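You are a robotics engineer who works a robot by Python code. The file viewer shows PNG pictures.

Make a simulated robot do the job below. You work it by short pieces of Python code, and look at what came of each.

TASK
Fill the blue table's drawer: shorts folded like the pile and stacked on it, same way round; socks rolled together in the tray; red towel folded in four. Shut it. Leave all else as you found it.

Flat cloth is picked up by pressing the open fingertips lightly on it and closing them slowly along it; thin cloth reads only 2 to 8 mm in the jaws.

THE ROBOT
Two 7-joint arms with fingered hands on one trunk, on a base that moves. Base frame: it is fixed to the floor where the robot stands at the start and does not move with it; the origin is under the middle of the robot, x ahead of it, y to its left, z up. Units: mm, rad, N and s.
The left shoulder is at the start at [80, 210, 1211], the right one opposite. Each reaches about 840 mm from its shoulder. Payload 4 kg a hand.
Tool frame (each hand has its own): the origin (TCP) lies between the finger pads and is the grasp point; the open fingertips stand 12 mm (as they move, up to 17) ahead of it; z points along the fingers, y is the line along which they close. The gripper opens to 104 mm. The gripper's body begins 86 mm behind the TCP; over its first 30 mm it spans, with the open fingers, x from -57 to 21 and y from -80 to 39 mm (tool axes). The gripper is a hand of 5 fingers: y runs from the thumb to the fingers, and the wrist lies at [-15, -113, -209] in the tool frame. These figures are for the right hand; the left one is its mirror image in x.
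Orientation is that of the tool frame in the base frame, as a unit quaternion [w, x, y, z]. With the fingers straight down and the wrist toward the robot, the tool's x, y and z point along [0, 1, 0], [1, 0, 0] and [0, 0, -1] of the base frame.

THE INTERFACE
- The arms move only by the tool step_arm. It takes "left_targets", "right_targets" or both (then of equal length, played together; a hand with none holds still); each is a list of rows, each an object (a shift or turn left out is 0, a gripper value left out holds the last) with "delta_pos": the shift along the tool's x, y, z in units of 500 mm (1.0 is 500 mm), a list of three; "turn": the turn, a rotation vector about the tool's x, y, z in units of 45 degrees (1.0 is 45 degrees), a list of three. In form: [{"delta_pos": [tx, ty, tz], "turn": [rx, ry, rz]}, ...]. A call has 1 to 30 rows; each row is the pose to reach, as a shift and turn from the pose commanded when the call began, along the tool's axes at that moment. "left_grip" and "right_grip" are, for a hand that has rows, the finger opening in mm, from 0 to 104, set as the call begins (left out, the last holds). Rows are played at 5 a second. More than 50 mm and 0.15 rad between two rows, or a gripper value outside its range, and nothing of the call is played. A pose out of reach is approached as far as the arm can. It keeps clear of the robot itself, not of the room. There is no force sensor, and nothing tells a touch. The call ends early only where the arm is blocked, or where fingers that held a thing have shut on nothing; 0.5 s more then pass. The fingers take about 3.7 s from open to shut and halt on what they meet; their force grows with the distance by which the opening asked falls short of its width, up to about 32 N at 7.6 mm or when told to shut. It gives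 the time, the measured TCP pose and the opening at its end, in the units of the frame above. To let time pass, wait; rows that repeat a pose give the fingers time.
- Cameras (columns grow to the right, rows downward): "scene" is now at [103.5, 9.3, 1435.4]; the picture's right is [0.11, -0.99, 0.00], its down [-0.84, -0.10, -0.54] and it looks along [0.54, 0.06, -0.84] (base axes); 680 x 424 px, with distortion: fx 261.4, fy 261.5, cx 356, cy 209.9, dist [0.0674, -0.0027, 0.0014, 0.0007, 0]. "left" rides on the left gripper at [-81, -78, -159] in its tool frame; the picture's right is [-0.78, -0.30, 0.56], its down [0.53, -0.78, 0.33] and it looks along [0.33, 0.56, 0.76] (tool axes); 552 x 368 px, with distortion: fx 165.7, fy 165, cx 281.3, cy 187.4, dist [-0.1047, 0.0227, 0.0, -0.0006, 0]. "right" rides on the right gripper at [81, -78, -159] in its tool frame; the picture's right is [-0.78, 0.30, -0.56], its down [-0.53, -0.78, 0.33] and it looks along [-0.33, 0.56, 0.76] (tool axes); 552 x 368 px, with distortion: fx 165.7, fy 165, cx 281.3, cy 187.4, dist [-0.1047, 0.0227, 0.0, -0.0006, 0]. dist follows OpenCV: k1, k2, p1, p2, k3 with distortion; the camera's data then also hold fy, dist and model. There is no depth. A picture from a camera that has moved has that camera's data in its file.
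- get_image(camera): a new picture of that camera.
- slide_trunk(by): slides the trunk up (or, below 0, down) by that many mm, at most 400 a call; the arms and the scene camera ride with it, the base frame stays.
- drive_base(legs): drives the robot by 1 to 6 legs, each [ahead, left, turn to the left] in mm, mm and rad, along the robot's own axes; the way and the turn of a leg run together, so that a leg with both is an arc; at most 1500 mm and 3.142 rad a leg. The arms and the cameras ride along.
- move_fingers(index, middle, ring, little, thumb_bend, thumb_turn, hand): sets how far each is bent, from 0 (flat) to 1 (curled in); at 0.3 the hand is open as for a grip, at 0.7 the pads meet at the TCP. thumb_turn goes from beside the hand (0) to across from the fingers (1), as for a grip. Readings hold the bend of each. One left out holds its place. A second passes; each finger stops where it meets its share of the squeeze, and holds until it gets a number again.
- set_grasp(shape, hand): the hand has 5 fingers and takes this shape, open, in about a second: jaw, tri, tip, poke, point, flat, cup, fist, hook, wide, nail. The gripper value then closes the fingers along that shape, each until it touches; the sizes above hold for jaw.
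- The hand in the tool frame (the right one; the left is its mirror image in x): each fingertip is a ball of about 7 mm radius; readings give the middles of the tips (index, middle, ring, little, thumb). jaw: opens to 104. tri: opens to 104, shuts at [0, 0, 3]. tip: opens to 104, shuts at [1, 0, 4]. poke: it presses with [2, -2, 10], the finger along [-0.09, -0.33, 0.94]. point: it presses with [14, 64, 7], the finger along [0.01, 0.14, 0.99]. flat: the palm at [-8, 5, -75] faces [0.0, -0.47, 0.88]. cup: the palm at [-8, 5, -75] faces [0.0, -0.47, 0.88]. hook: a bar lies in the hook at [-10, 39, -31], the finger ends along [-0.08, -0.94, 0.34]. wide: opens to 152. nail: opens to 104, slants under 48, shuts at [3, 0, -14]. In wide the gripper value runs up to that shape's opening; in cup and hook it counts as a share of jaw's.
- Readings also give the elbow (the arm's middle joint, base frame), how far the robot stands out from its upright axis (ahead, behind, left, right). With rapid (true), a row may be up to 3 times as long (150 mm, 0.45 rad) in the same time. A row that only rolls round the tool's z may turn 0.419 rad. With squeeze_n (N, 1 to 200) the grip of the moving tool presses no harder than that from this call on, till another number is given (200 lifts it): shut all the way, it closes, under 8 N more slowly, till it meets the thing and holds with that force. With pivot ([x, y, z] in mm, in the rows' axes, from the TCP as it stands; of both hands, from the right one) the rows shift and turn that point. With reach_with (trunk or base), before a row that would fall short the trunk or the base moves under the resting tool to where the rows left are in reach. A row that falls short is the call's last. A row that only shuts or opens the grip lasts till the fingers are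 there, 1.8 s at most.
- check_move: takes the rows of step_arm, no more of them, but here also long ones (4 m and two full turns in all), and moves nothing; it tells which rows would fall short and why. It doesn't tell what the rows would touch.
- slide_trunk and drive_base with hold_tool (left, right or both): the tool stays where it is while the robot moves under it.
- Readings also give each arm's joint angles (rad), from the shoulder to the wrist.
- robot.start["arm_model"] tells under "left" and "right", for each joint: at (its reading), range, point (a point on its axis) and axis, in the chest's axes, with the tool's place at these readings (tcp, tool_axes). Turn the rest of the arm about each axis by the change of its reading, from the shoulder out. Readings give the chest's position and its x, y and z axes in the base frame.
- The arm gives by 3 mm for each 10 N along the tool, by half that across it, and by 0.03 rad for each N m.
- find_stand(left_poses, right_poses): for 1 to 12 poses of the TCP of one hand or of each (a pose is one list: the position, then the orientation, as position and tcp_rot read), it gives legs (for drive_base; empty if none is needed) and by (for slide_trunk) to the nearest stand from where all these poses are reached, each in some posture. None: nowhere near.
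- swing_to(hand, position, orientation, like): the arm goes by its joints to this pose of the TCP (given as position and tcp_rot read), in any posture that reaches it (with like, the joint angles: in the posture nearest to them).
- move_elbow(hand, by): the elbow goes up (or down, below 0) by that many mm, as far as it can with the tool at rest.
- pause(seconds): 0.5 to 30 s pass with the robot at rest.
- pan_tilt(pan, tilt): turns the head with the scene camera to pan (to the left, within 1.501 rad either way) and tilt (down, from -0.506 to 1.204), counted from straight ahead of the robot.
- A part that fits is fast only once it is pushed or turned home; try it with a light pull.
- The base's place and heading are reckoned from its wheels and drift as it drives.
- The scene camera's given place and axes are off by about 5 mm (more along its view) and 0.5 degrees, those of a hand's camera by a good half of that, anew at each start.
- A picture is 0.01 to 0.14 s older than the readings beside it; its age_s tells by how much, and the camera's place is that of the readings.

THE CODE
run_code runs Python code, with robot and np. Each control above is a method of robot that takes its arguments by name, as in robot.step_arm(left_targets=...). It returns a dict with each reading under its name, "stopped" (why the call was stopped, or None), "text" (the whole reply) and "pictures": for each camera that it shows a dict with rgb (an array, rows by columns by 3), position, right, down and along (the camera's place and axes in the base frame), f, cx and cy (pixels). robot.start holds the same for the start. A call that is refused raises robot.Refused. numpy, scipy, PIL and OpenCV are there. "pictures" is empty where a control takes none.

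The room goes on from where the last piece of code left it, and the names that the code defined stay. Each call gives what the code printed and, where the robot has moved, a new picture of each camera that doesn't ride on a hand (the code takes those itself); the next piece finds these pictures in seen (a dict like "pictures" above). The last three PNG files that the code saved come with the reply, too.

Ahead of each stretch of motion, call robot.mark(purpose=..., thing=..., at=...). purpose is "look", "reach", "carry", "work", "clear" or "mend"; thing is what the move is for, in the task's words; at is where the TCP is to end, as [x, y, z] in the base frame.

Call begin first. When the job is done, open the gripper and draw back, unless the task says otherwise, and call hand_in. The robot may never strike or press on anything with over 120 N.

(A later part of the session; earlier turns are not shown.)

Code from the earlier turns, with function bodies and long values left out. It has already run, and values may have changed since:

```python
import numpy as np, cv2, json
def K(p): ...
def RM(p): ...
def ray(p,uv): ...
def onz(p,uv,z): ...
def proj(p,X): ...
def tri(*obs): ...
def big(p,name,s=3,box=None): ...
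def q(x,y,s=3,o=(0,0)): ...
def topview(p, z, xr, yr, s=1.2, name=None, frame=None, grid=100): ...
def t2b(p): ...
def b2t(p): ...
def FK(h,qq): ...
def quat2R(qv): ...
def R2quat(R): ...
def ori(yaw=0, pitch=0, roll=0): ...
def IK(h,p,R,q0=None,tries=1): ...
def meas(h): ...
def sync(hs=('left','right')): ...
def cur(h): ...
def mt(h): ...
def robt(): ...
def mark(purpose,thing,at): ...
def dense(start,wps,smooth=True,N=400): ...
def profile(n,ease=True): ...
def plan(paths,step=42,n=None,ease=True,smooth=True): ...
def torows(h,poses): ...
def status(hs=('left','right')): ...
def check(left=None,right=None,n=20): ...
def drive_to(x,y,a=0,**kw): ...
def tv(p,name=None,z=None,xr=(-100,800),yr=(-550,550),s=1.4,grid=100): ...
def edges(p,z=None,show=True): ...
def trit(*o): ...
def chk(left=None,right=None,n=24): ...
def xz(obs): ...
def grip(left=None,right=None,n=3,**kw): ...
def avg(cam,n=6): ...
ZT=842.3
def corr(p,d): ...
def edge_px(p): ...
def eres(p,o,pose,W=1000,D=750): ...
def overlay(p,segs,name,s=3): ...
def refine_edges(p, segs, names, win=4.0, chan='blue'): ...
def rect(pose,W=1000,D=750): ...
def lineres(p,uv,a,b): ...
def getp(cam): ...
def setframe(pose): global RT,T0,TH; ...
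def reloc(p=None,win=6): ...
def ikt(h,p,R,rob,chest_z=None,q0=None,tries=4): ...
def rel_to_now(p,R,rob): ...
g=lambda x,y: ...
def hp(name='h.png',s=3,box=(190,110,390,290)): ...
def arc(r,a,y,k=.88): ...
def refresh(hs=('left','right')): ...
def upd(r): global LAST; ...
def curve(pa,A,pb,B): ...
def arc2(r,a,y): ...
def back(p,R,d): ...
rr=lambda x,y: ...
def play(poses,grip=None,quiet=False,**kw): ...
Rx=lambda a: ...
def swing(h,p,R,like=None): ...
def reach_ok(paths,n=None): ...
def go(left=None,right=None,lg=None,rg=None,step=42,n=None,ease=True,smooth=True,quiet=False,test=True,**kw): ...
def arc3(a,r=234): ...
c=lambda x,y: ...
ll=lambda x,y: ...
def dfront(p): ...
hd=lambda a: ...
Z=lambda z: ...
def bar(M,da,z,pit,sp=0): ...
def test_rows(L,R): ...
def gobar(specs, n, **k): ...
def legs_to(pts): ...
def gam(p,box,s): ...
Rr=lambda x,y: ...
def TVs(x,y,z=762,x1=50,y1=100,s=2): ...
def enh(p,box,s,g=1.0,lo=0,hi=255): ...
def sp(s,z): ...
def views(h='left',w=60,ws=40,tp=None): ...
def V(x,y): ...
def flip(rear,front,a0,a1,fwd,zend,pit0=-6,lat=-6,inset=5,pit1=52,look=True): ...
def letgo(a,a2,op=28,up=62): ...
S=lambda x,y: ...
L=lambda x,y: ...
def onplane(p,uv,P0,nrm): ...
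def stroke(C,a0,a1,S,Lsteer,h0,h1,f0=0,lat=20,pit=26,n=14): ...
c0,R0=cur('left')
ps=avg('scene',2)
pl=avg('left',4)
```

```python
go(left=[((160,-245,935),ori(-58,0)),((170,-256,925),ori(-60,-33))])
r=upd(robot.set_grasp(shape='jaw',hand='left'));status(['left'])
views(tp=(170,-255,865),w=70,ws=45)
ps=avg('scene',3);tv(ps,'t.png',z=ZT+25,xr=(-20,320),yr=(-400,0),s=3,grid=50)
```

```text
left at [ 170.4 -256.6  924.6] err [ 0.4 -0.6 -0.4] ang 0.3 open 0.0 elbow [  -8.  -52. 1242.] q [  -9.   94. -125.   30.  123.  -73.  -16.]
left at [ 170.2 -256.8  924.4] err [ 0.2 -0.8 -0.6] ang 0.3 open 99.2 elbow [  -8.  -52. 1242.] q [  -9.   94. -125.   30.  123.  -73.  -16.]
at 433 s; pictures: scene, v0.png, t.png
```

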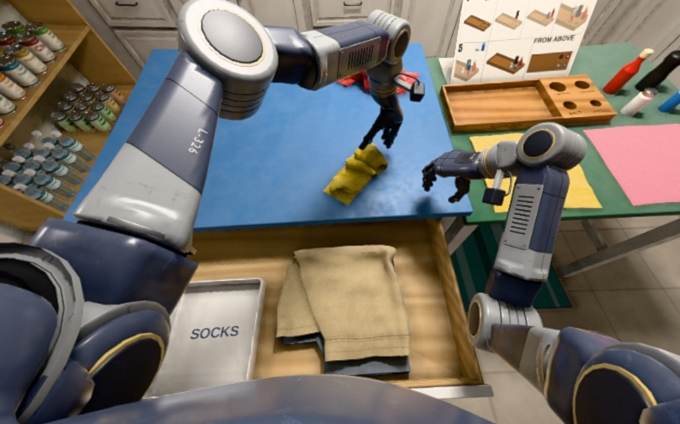

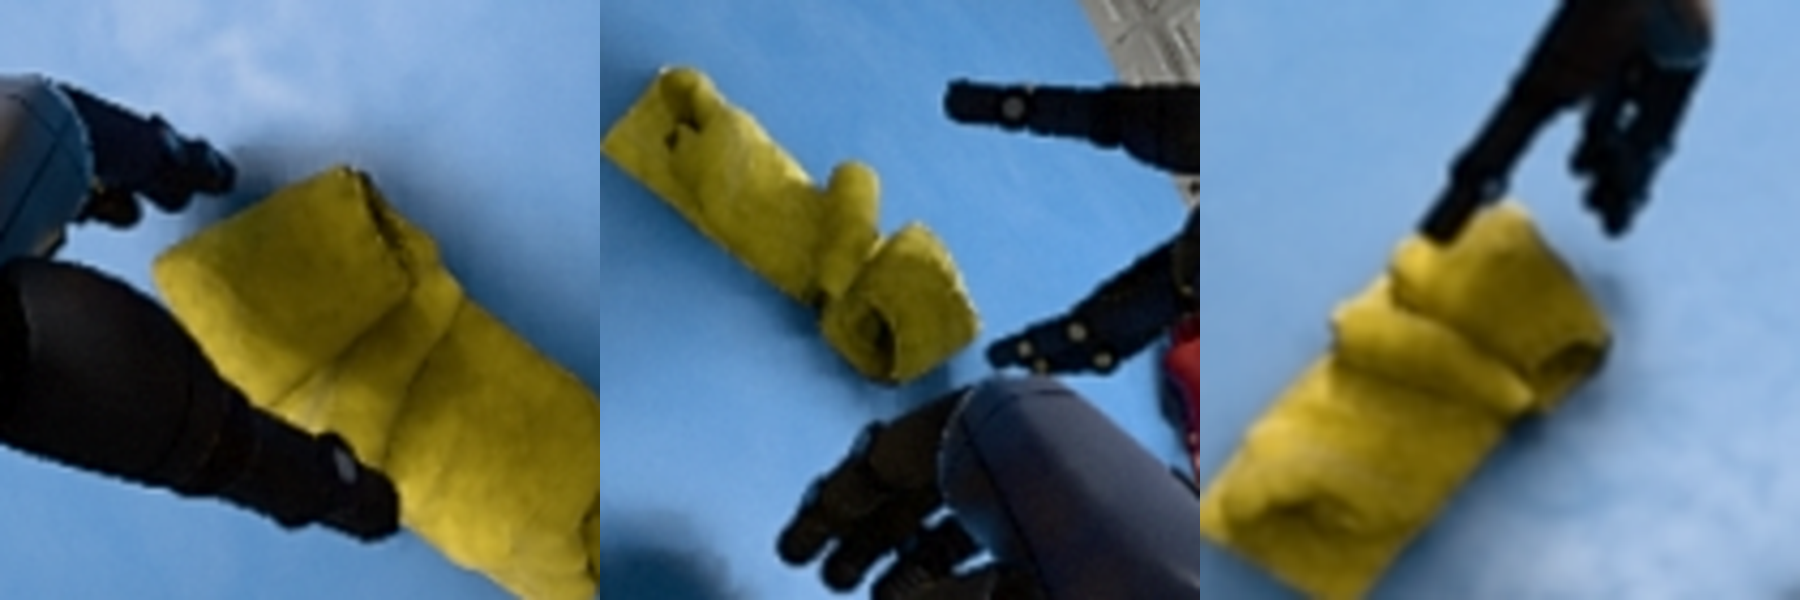

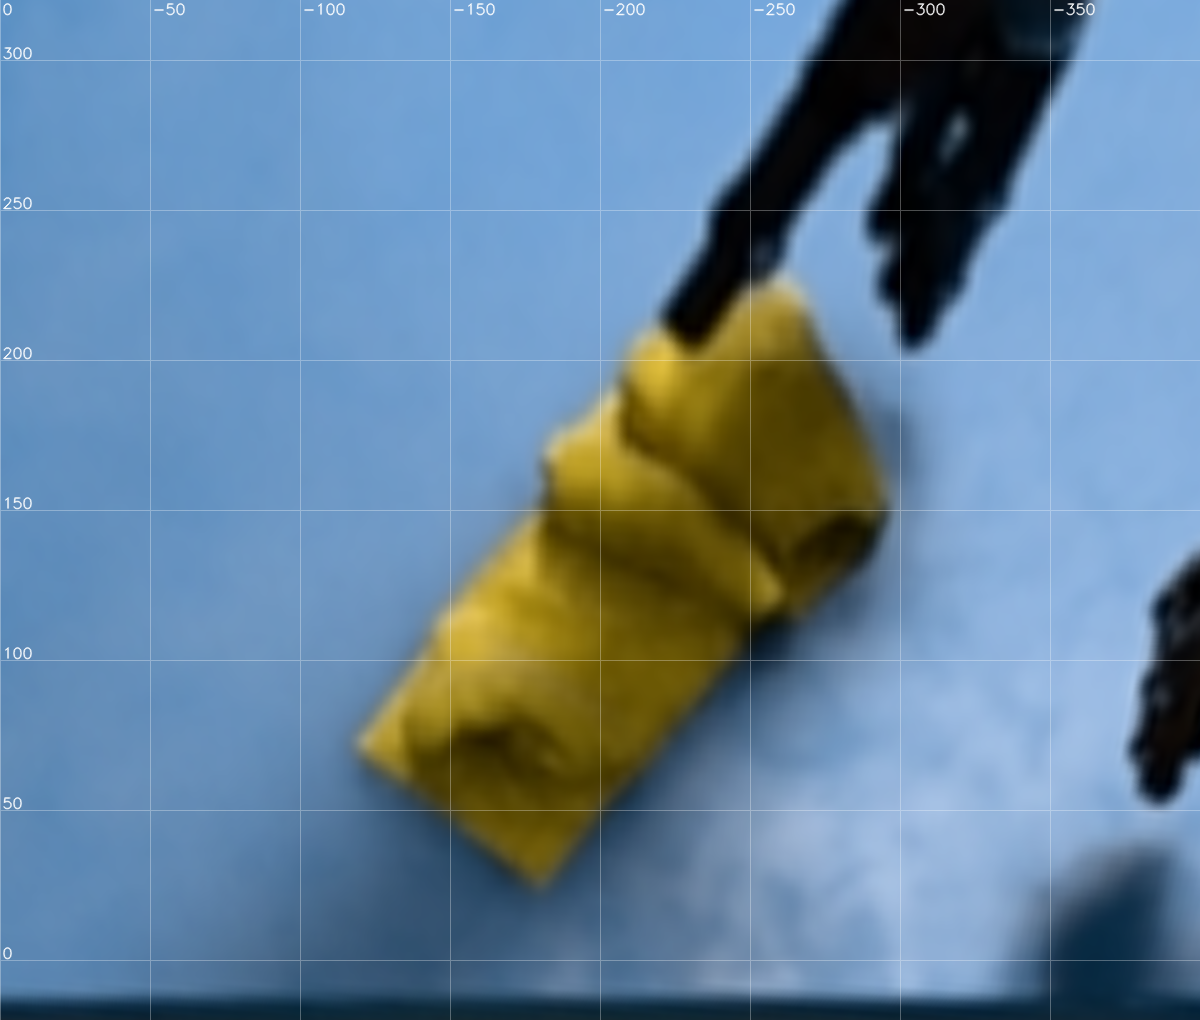

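```python
def wind(C,a0,a1,fwd,op=62,pit0=-33,pit1=46,zend=875,shut=15,lat=-5,back_=10,look=True,release=True):
    C=np.r_[C,0.]+lat*hd(a0-90);d=hd(a0);t=np.radians(-pit0)
    zo=842.3+7.5+(op/2+7)*np.sin(t)+3.7*np.cos(t);zc=842.3+7.5+(shut/2+5)*np.sin(t)+3.7*np.cos(t)
    go(left=[(C-back_*d+Z(zo+22),ori(a0-180,pit0)),(C-back_*d+Z(zo),ori(a0-180,pit0))],lg=op,step=30,quiet=True)
    go(left=[(C+Z(zc),None)],lg=shut,n=int((op-shut)/5.6)+1,ease=False,test=False)
    if look: views(w=70,ws=45)
    E=C+fwd*hd((a0+a1)/2)
    go(left=[(C*.8+E*.2+Z(zend+4),ori(a0*.75+a1*.25-180,pit0*.65+pit1*.35)),(C*.4+E*.6+Z(zend+10),ori(a0*.3+a1*.7-180,pit0*.3+pit1*.7)),(E+Z(zend),ori(a1-180,pit1))])
    if look: views(w=70,ws=45)
    if not release: return
    d=hd(a1);w=(op-shut+4)/2
    go(left=[(E+Z(zend+w*np.sin(np.radians(pit1))+3)+6*d,None)],lg=op,n=int((op-shut)/5.6)+1,ease=False,test=False,quiet=True)
    go(left=[(E+24*d+Z(zend+40),ori(a1-180,pit1-8)),(E+22*d+Z(zend+62),ori(a1-180,8)),(E+Z(zend+55),ori(a1-180,pit0))])
    views(tp=E+Z(868),w=70,ws=45)
mark('work','socks',(162,-246,875))
wind((170,-256),122,130,12)
```

```text
left at [ 166.2 -259.4  859.1] err [ 0.4 -0.7 -0.6] ang 0.4 open 11.2 elbow [  -9.  -61. 1196.] q [ -10.   85. -122.   26.  118.  -69.  -16.]
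left at [ 159.  -249.3  874.5] err [ 0.3 -0.4 -0.5] ang 0.1 open 10.0 elbow [-170.  165.  975.] q [ 52.  38. -96.  82.   2.   4.  36.]
left at [ 159.2 -250.   928.4] err [ 0.5 -1.1 -1.6] ang 0.3 open 62.8 elbow [  -1.  -25. 1236.] q [  -3.   93. -114.   37.  112.  -74.   -2.]
at 447 s; pictures: scene, v1.png, v2.png, v0.png
```

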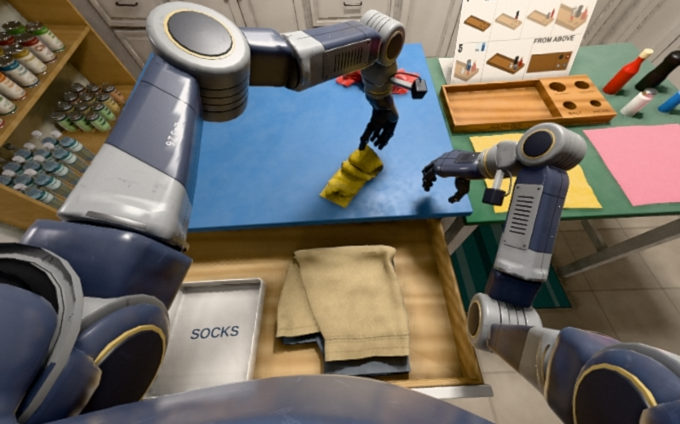

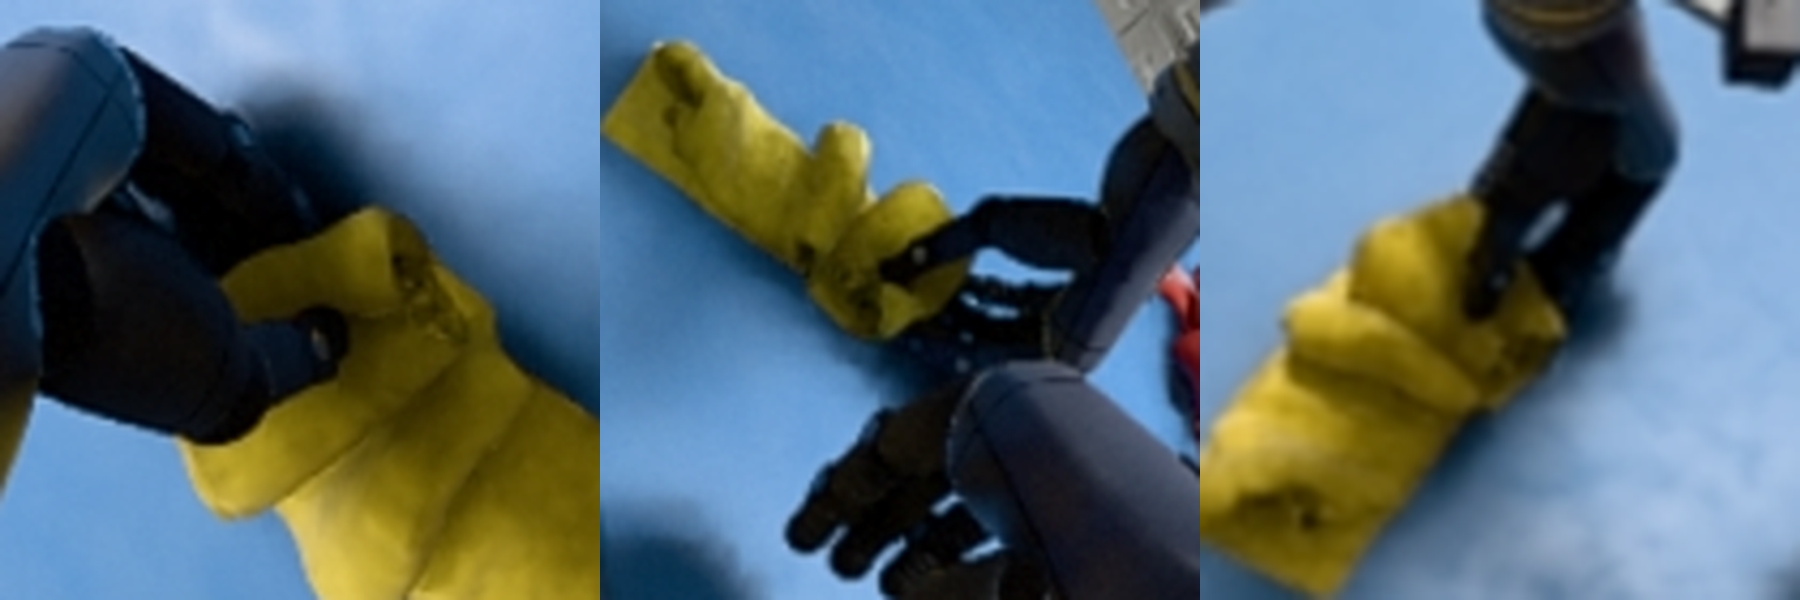

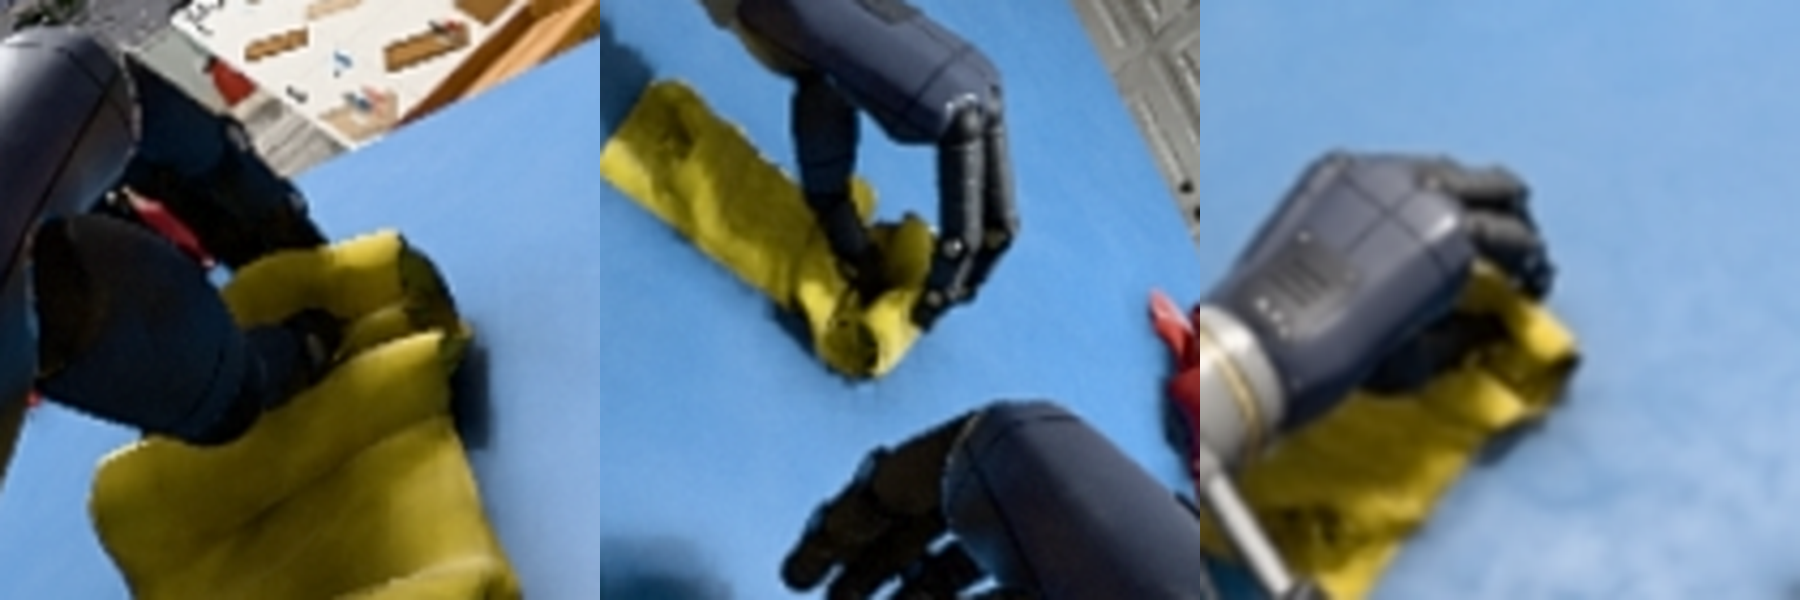

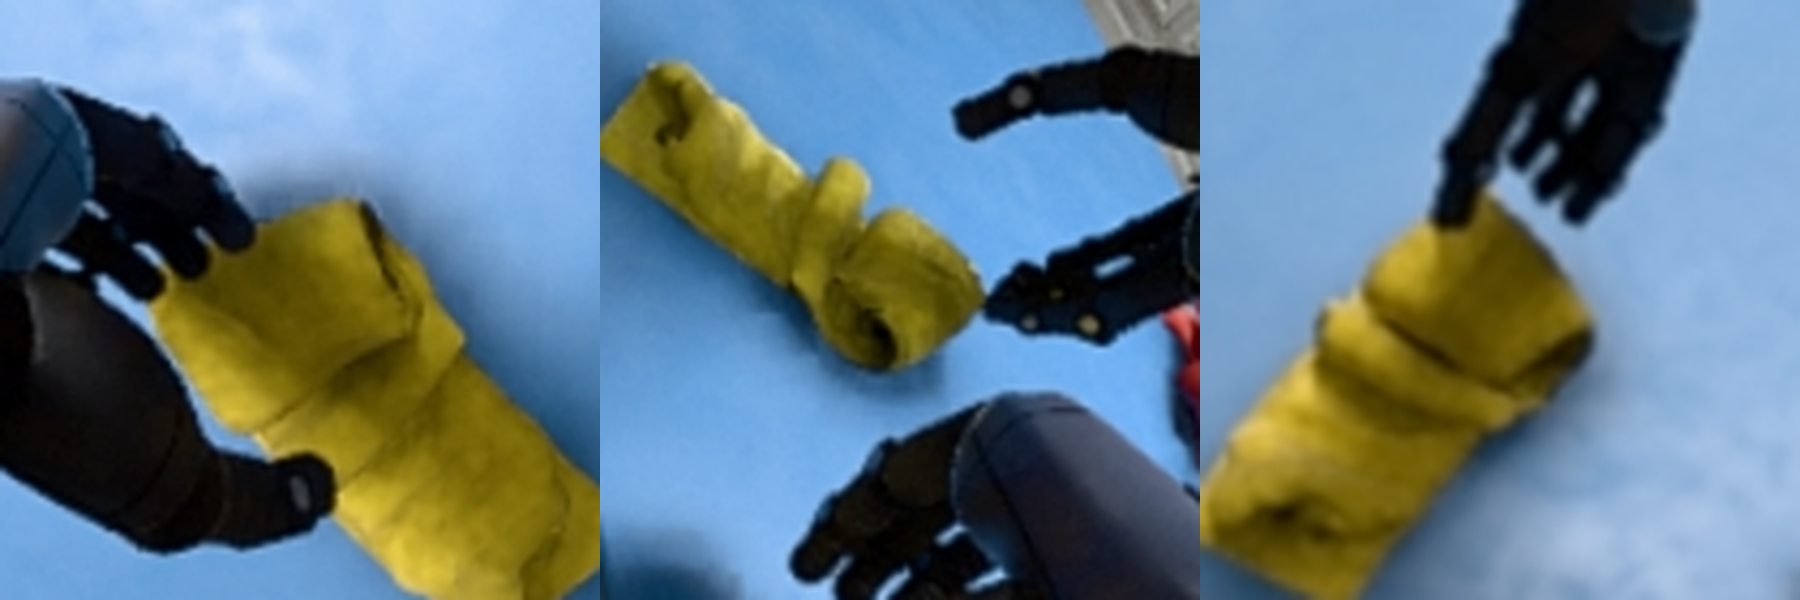

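```python
ps=avg('scene',3);tv(ps,'t.png',z=ZT+25,xr=(-20,320),yr=(-400,0),s=3,grid=50)
print('near end',trit(V(865,325),V(392,265),V(1555,362)))
def halfturn(C,a0,a1,fwd,lift=78,op=60,pit0=-25,pit1=48,zend=884,lat=-5,back_=12):
    C=np.r_[C,0.]+lat*hd(a0-90);d=hd(a0);t=np.radians(-pit0)
    zo=842.3+7.5+(op/2+7)*np.sin(t)+3.7*np.cos(t);zc=842.3+7.5+8*np.sin(t)+3.7*np.cos(t)
    go(left=[(C-back_*d+Z(zo+22),ori(a0-180,pit0)),(C-back_*d+Z(zo),ori(a0-180,pit0))],lg=op,step=30,quiet=True)
    go(left=[(C+2*d+Z(zc),None)],lg=0,n=int(op/5.6)+1,ease=False,test=False)
    go(left=[(C+Z(zc+lift*.6),ori(a0-180,pit0*.4)),(C+6*d+Z(zc+lift),ori((a0+a1)/2-180,10))],step=30)
    views(w=80,ws=50)
    E=C+fwd*hd((a0+a1)/2)
    go(left=[(C*.35+E*.65+Z(zend+(zc+lift-zend)*.55),ori(a1-180,32)),(E+Z(zend),ori(a1-180,pit1))],step=30)
    views(w=80,ws=50)
halfturn((165,-250),124,131,42)
```

```text
near end (array([ 130.1, -265.4,  866.5]), [1.7, 1.9, 0.2])
left at [ 160.2 -252.8  855.9] err [ 0.5 -1.7 -0.6] ang 0.3 open 3.0 elbow [   3.   -2. 1205.] q [   1.   87. -116.   45.  108.  -58.   -5.]
left at [ 158.4 -248.3  933.7] err [ 0.9 -0.5 -0.8] ang 0.2 open 0.0 elbow [ -17.  119. 1276.] q [  25.  100. -122.   86.   72.  -16.   39.]
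left at [ 135.5 -220.3  882.9] err [ 0.3 -0.8 -1.1] ang 0.4 open 0.0 elbow [-210.  185.  970.] q [  65.   36. -103.   89.   -6.    5.   41.]
at 456 s; pictures: scene, t.png, v1.png, v2.png
```

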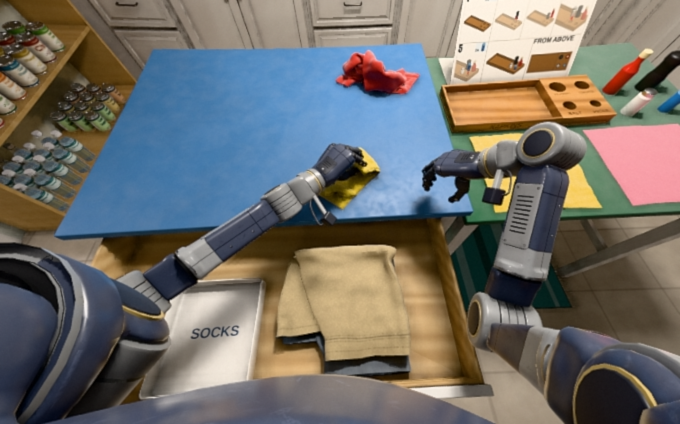

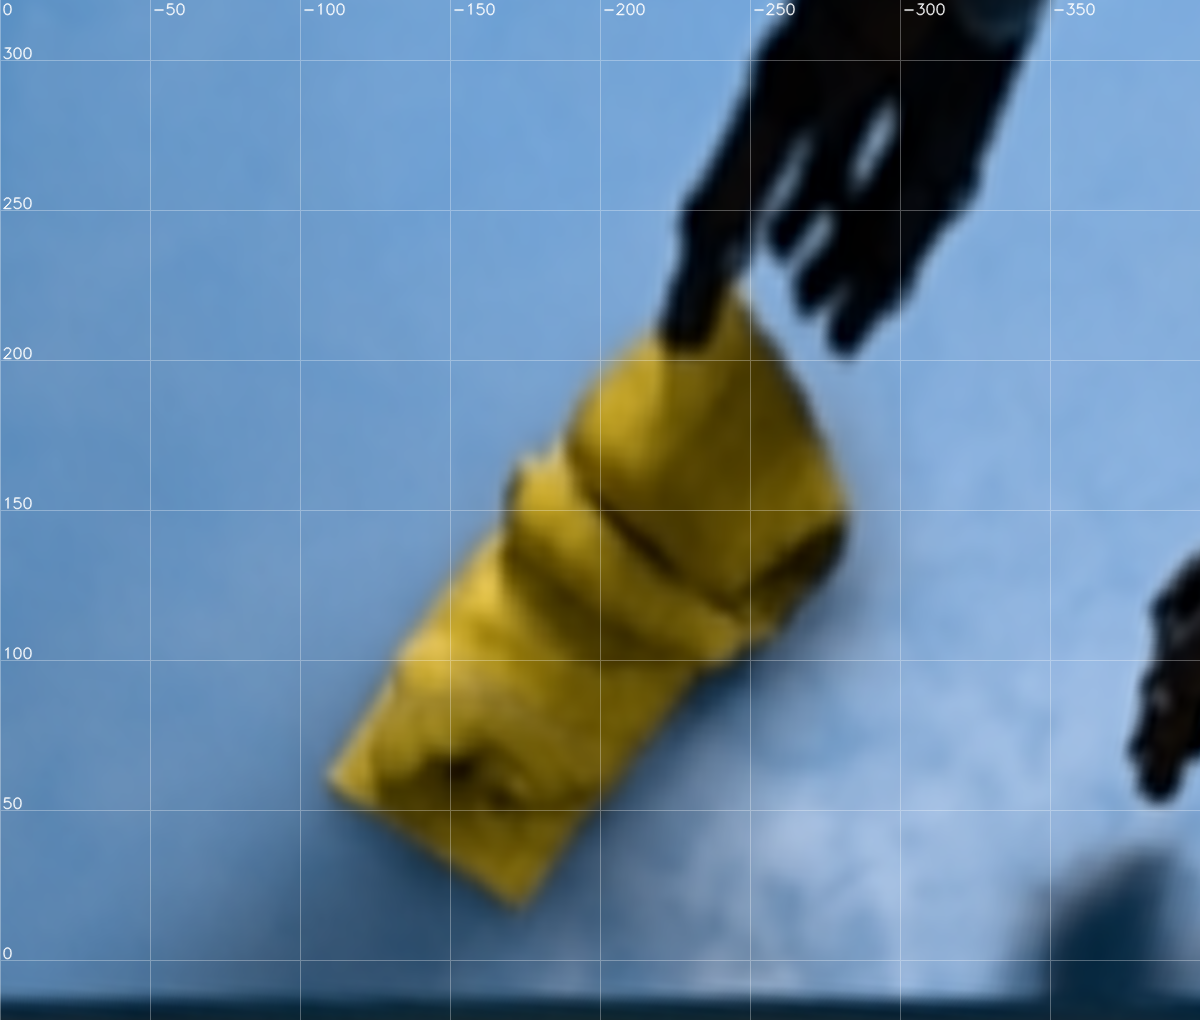

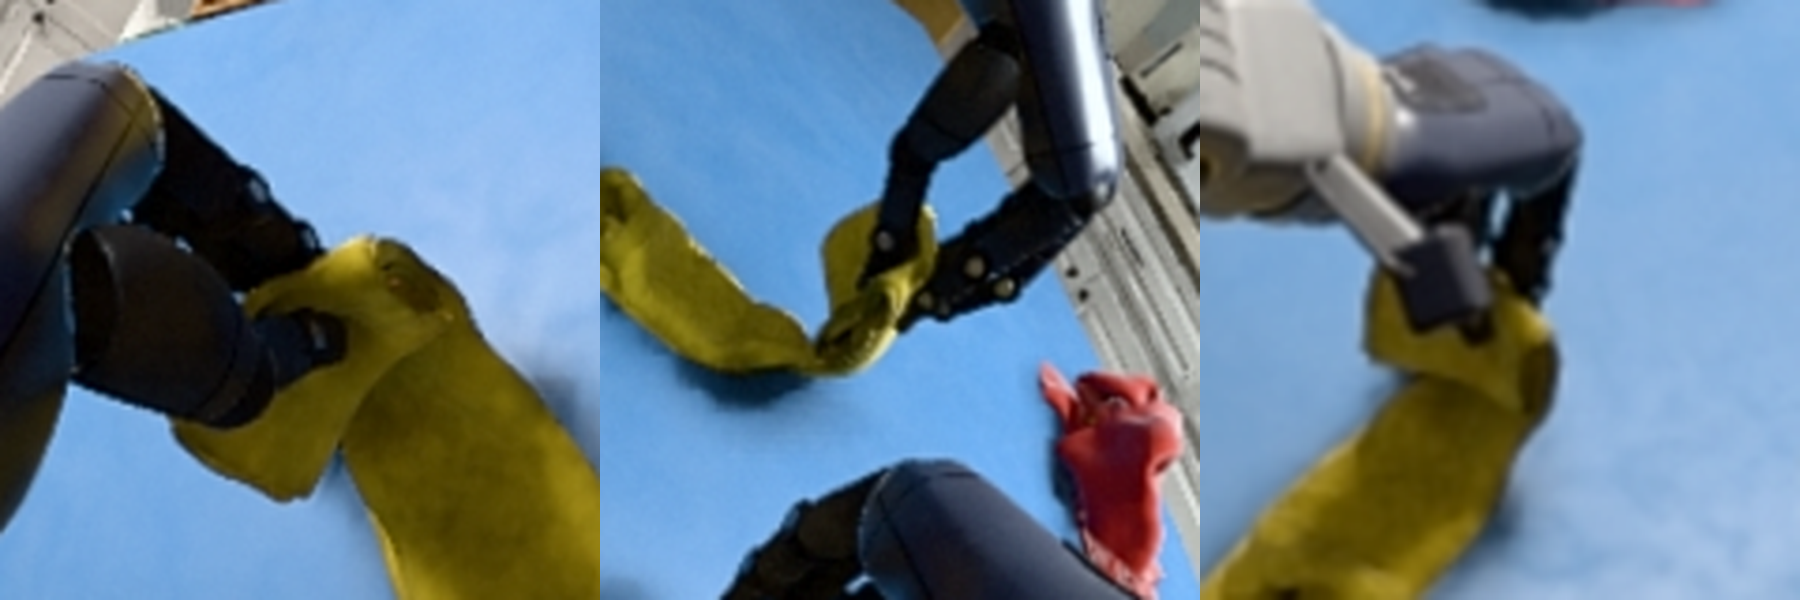

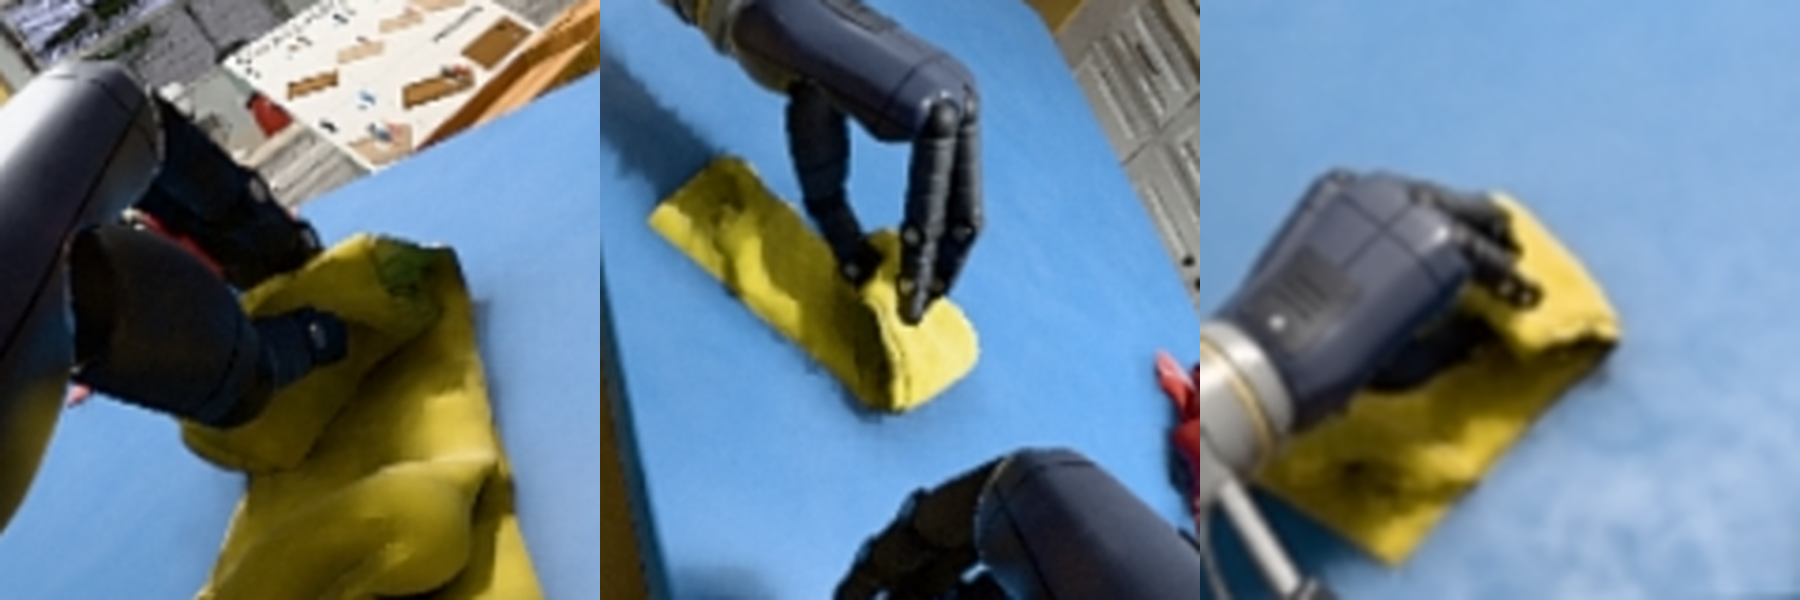

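```python
c0=cur('left')[0]
go(left=[(c0+10*hd(133)+Z(-4),ori(-45,52)),(c0+24*hd(135)+Z(-6),ori(-42,55))],n=5)
views(w=70,ws=45)
```

```text
left at [ 118.8 -203.2  877.2] err [ 0.5 -0.7 -0.8] ang 0.3 open 0.0 elbow [-290.  144.  934.] q [  88.   21. -115.   90.  -11.   13.   30.]
at 458 s; pictures: scene, v0.png
```

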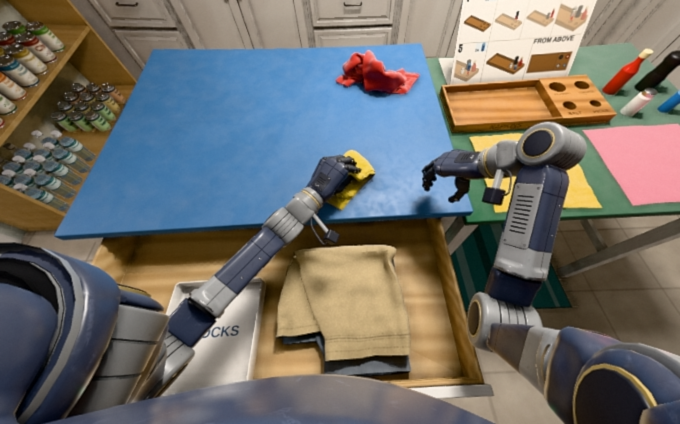

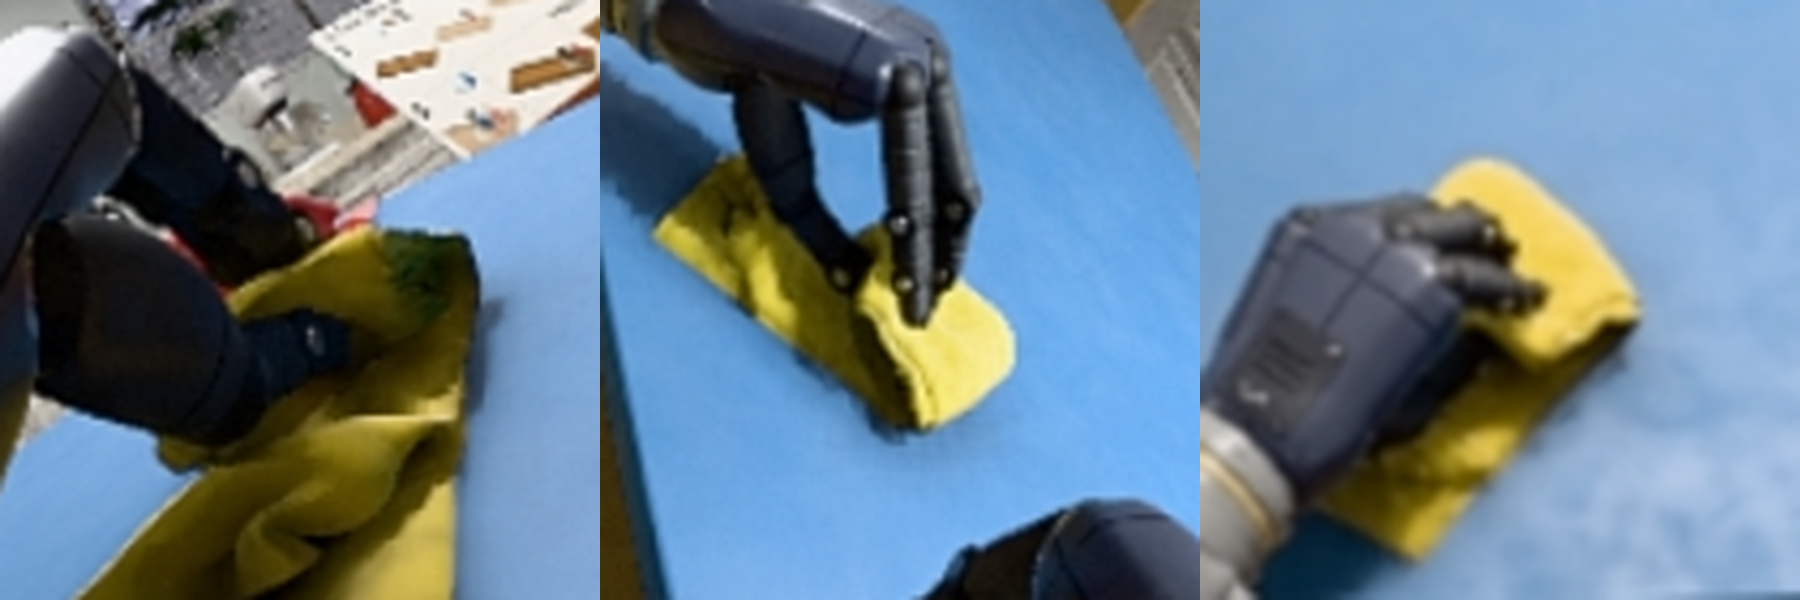

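```python
c0=cur('left')[0];a=135;d=hd(a)
go(left=[(c0+4*d+Z(15),ori(-44,50))],lg=36,n=6,ease=False,test=False)
go(left=[(c0+36*d+Z(28),ori(-45,44)),(c0+42*d+Z(62),ori(-47,15)),(c0+5*d+Z(62),ori(-48,-22))],lg=60)
views(tp=c0-10*d-Z(12),w=70,ws=45)
ps=avg('scene',3);tv(ps,'t.png',z=ZT+25,xr=(-20,260),yr=(-340,-40),s=3.5,grid=50)
```

```text
left at [ 115.7 -200.   892.5] err [ 0.2 -0.3 -0.5] ang 0.2 open 36.8 elbow [-262.  179.  953.] q [  81.   30. -112.   96.   -9.    4.   36.]
left at [ 114.8 -199.7  939.3] err [-0.  -0.7 -0.7] ang 0.3 open 59.0 elbow [  -9.   94. 1271.] q [  19.  100. -111.   76.  101.  -58.   16.]
at 465 s; pictures: scene, v1.png, t.png
```

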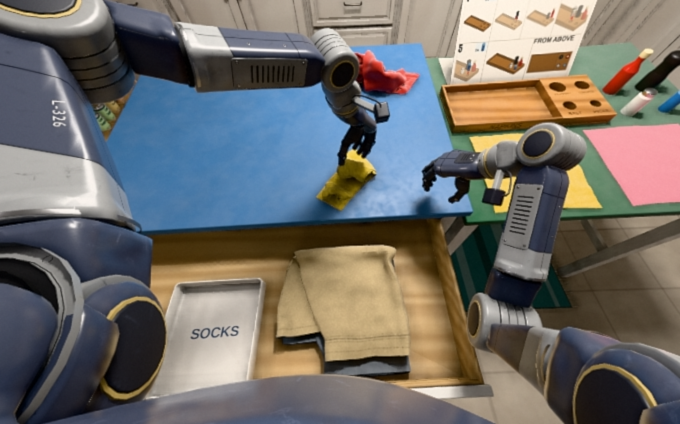

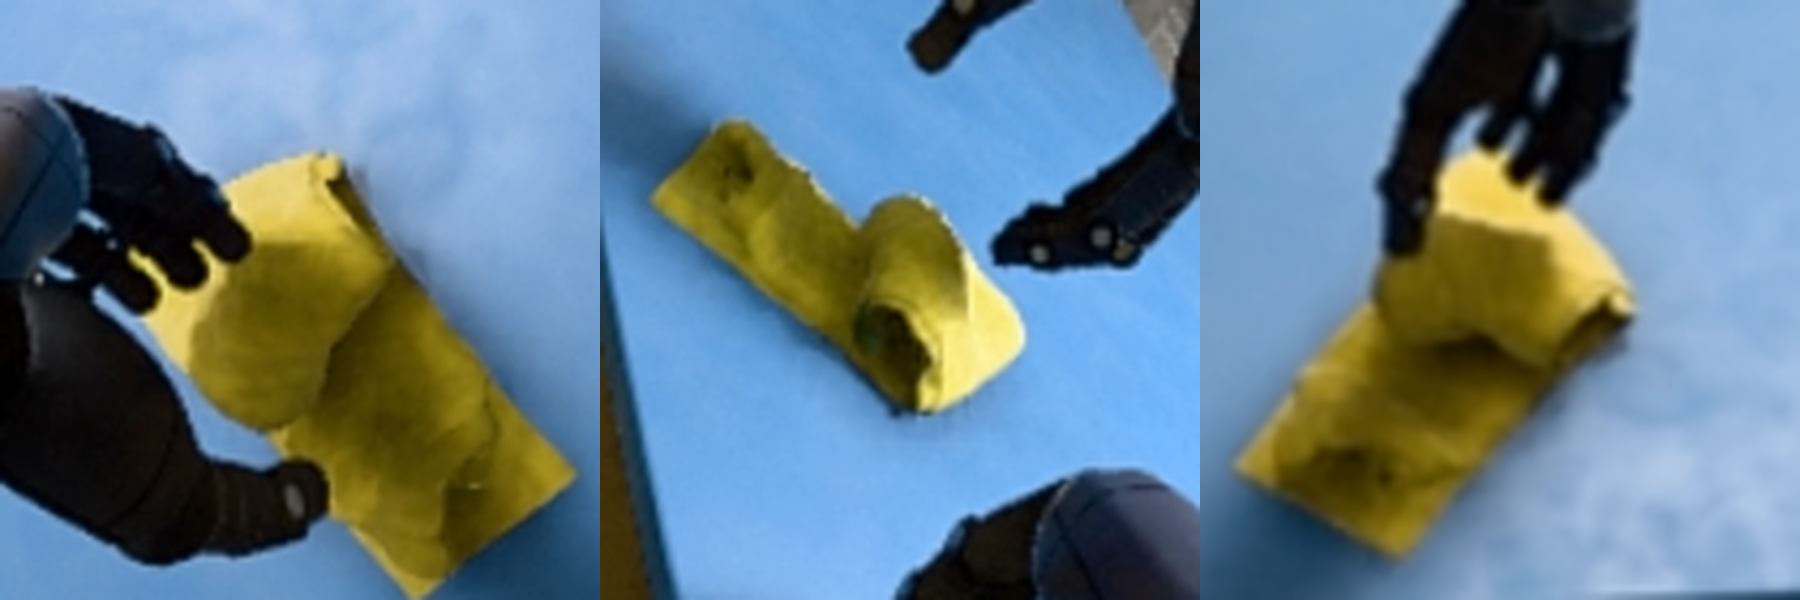

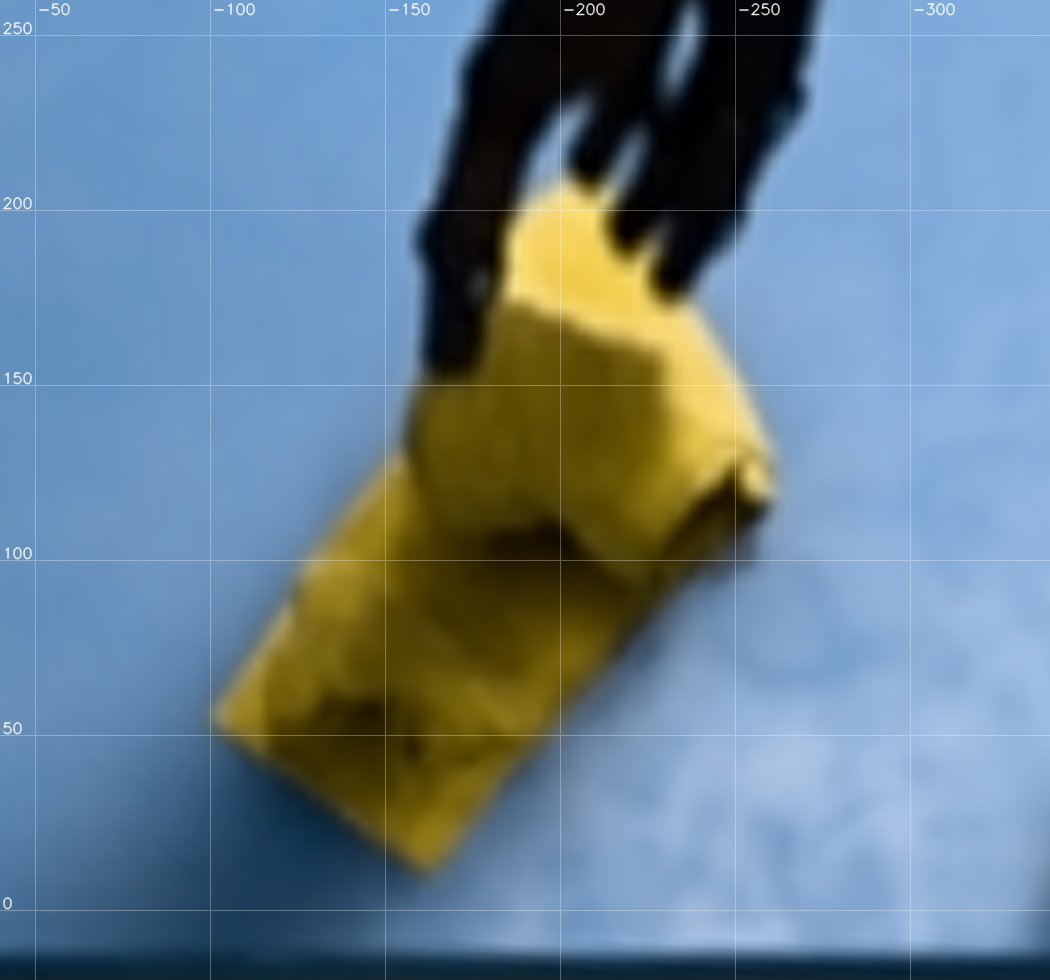

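```python
C=np.array([139.,-213,0])-2*hd(38);a0=128;d=hd(a0);t=np.radians(25)
zo=842.3+7.5+37*np.sin(t)+3.7*np.cos(t);zc=842.3+7.5+8*np.sin(t)+3.7*np.cos(t)
mark('work','socks',C+60*hd(138)+Z(882))
go(left=[(C-12*d+Z(zo+24),ori(a0-180,-25)),(C-12*d+Z(zo),ori(a0-180,-25))],lg=60,step=30,quiet=True)
go(left=[(C+2*d+Z(zc),None)],lg=0,n=11,ease=False,test=False)
go(left=[(C-8*d+Z(zc+42),ori(-50,-10)),(C-14*d+Z(zc+68),ori(-46,10))],step=30)
views(w=80,ws=50)
d=hd(139)
go(left=[(C+12*d+Z(905),ori(-43,32)),(C+40*d+Z(886),ori(-41,48)),(C+64*d+Z(882),ori(-40,53))],step=30)
views(w=80,ws=50)
```

```text
left at [ 137.  -213.4  857.2] err [ 0.8 -0.7  0.7] ang 0.3 open 4.0 elbow [   3.   51. 1210.] q [  11.   88. -114.   60.   99.  -57.    6.]
left at [ 146.7 -225.5  923.4] err [ 0.7 -0.2 -1.1] ang 0.1 open 0.0 elbow [ -26.  157. 1229.] q [  32.   92. -113.   92.   52.  -28.   52.]
left at [  89.3 -172.8  882. ] err [ 0.2 -0.6  0. ] ang 0.1 open 0.0 elbow [-324.  166.  946.] q [ 105.   26. -131.   98.  -10.   11.   29.]
at 474 s; pictures: scene, v2.png, v0.png
```

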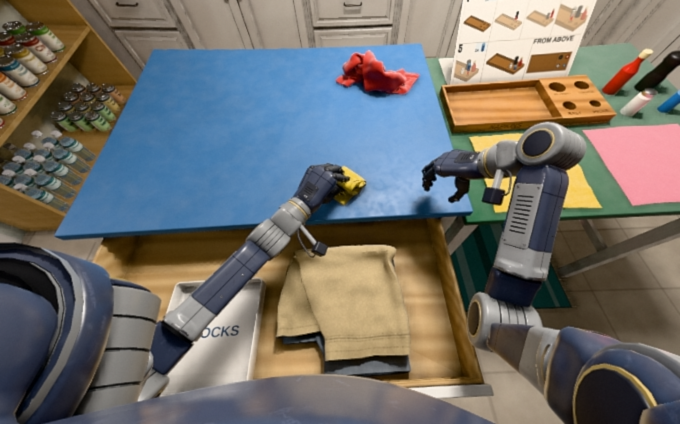

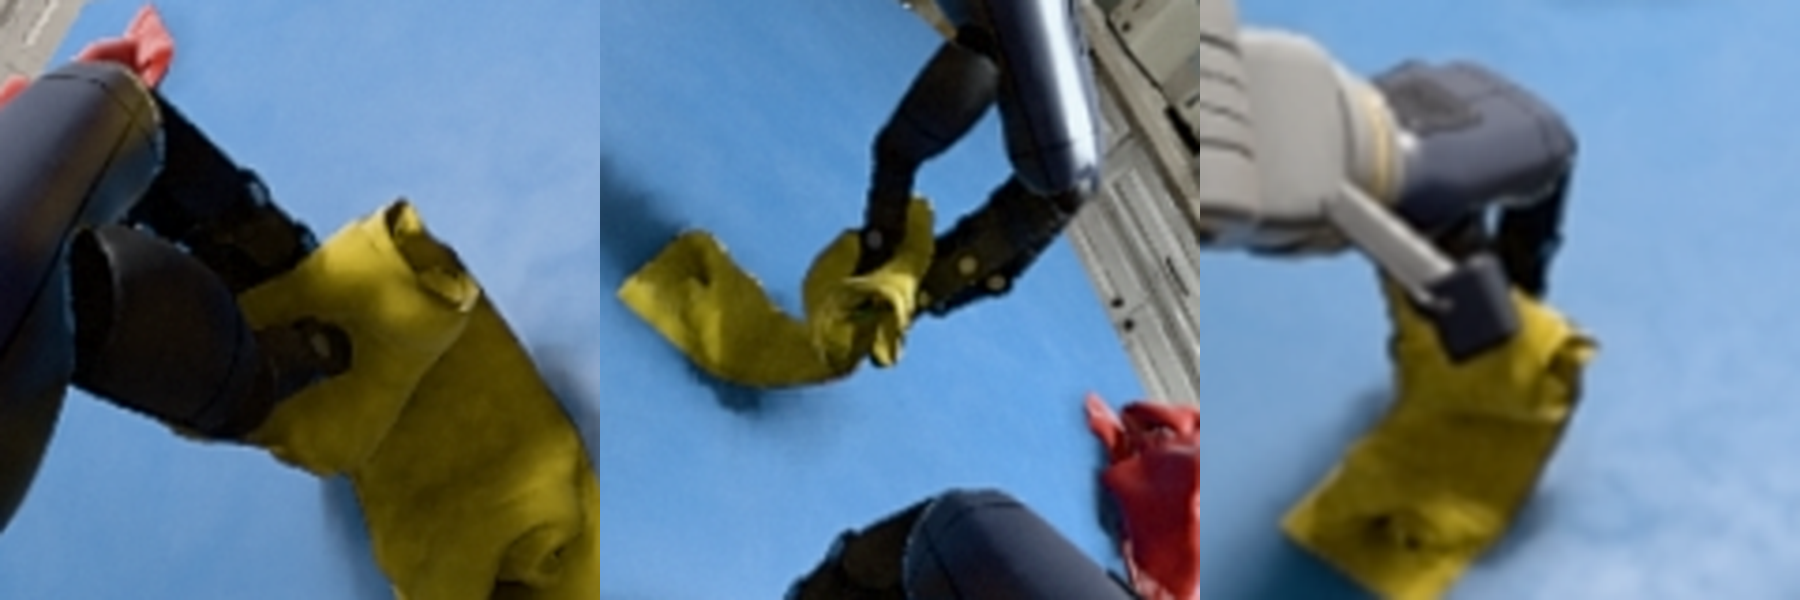

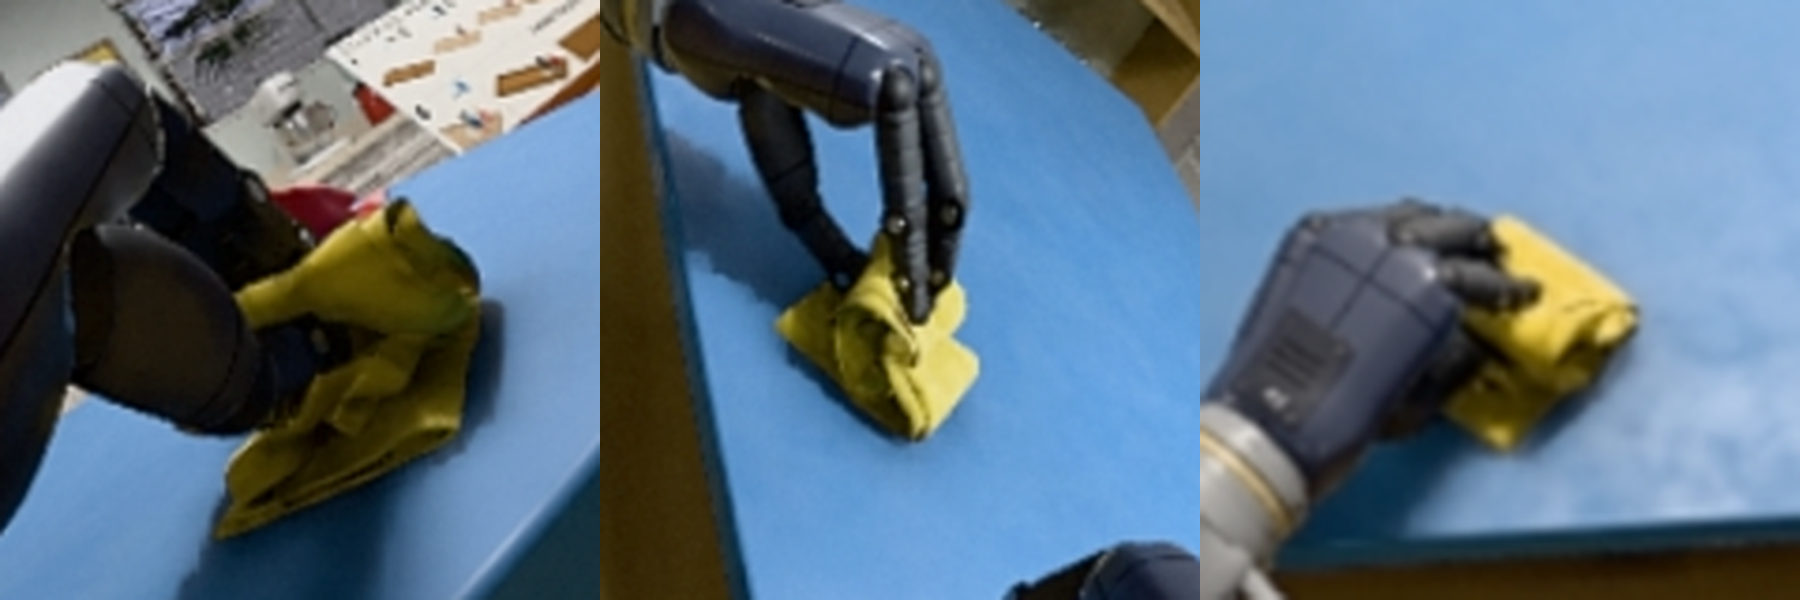

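```python
c0=cur('left')[0];d=hd(140)
for pth in ([(c0+4*d+Z(15),ori(-41,48)),(c0+36*d+Z(26),ori(-43,40)),(c0+42*d+Z(62),ori(-45,15)),(c0+0*d+Z(62),ori(-45,-15))],
            [(c0+4*d+Z(15),ori(-44,44)),(c0+34*d+Z(24),ori(-50,32)),(c0+40*d+Z(62),ori(-48,8)),(c0+0*d+Z(62),ori(-45,-15))]):
    print(reach_ok({'left':pth}))
rob=list(robt())
for yaw in (-40,-10,20):
    print(yaw,*ikt('left',(-215,156,750),ori(yaw,-10),rob),'|',*ikt('left',(-215,156,750),ori(yaw,-10),[-600,0,0]))
```

```text
True
True
-40 [-16. -59.  46. 112.  69. -58. -72.] 0.0 [-537.  133. 1068.] | [  65.   58. -121.  101.   43.  -45.   16.] 0.0 [-430.  452. 1060.]
-10 [-12. -65.  37. 116.  56. -40. -36.] 0.0 [-555.  125. 1098.] | [  87.   28. -117.  105.   13.  -67.   26.] 0.0 [-531.  358.  950.]
20 [  73.  -36.   13.  121. -150.   70.  121.] 0.0 [-377. -144.  980.] | [ 106.   12. -130.  104.  -10.  -78.   46.] 0.0 [-556.  275.  920.]
at 477 s; pictures: scene
```

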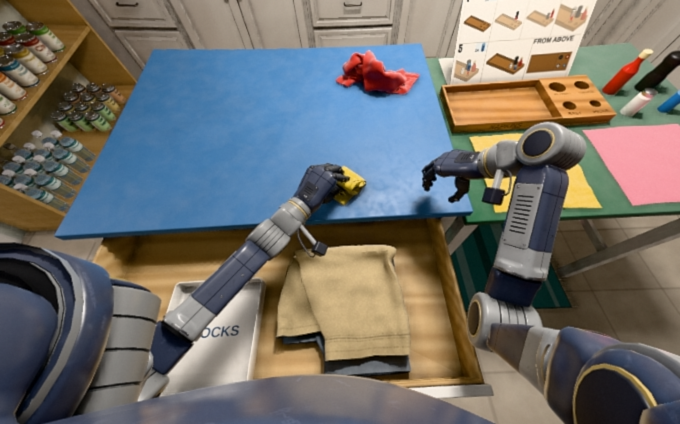

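```python
go(left=[(c0+4*d+Z(14),ori(-41,48))],lg=38,n=6,ease=False,test=False)
go(left=[(c0+38*d+Z(22),ori(-43,42)),(c0+44*d+Z(62),ori(-45,15)),(c0+0*d+Z(62),ori(-45,-15))],lg=76)
views(tp=c0-8*d-Z(12),w=70,ws=45)
ps=avg('scene',3);tv(ps,'t.png',z=ZT+25,xr=(-20,220),yr=(-300,-60),s=4,grid=50)
```

```text
left at [  86.  -169.7  895.9] err [-0.   0.  -0.1] ang 0.3 open 38.5 elbow [-304.  195.  961.] q [  97.   32. -126.  104.   -8.    1.   33.]
left at [  89.7 -172.8  943.3] err [ 0.6 -0.6 -0.7] ang 0.1 open 76.0 elbow [ -27.  159. 1242.] q [  32.   95. -102.   92.   84.  -58.   28.]
at 483 s; pictures: scene, v1.png, t.png
```

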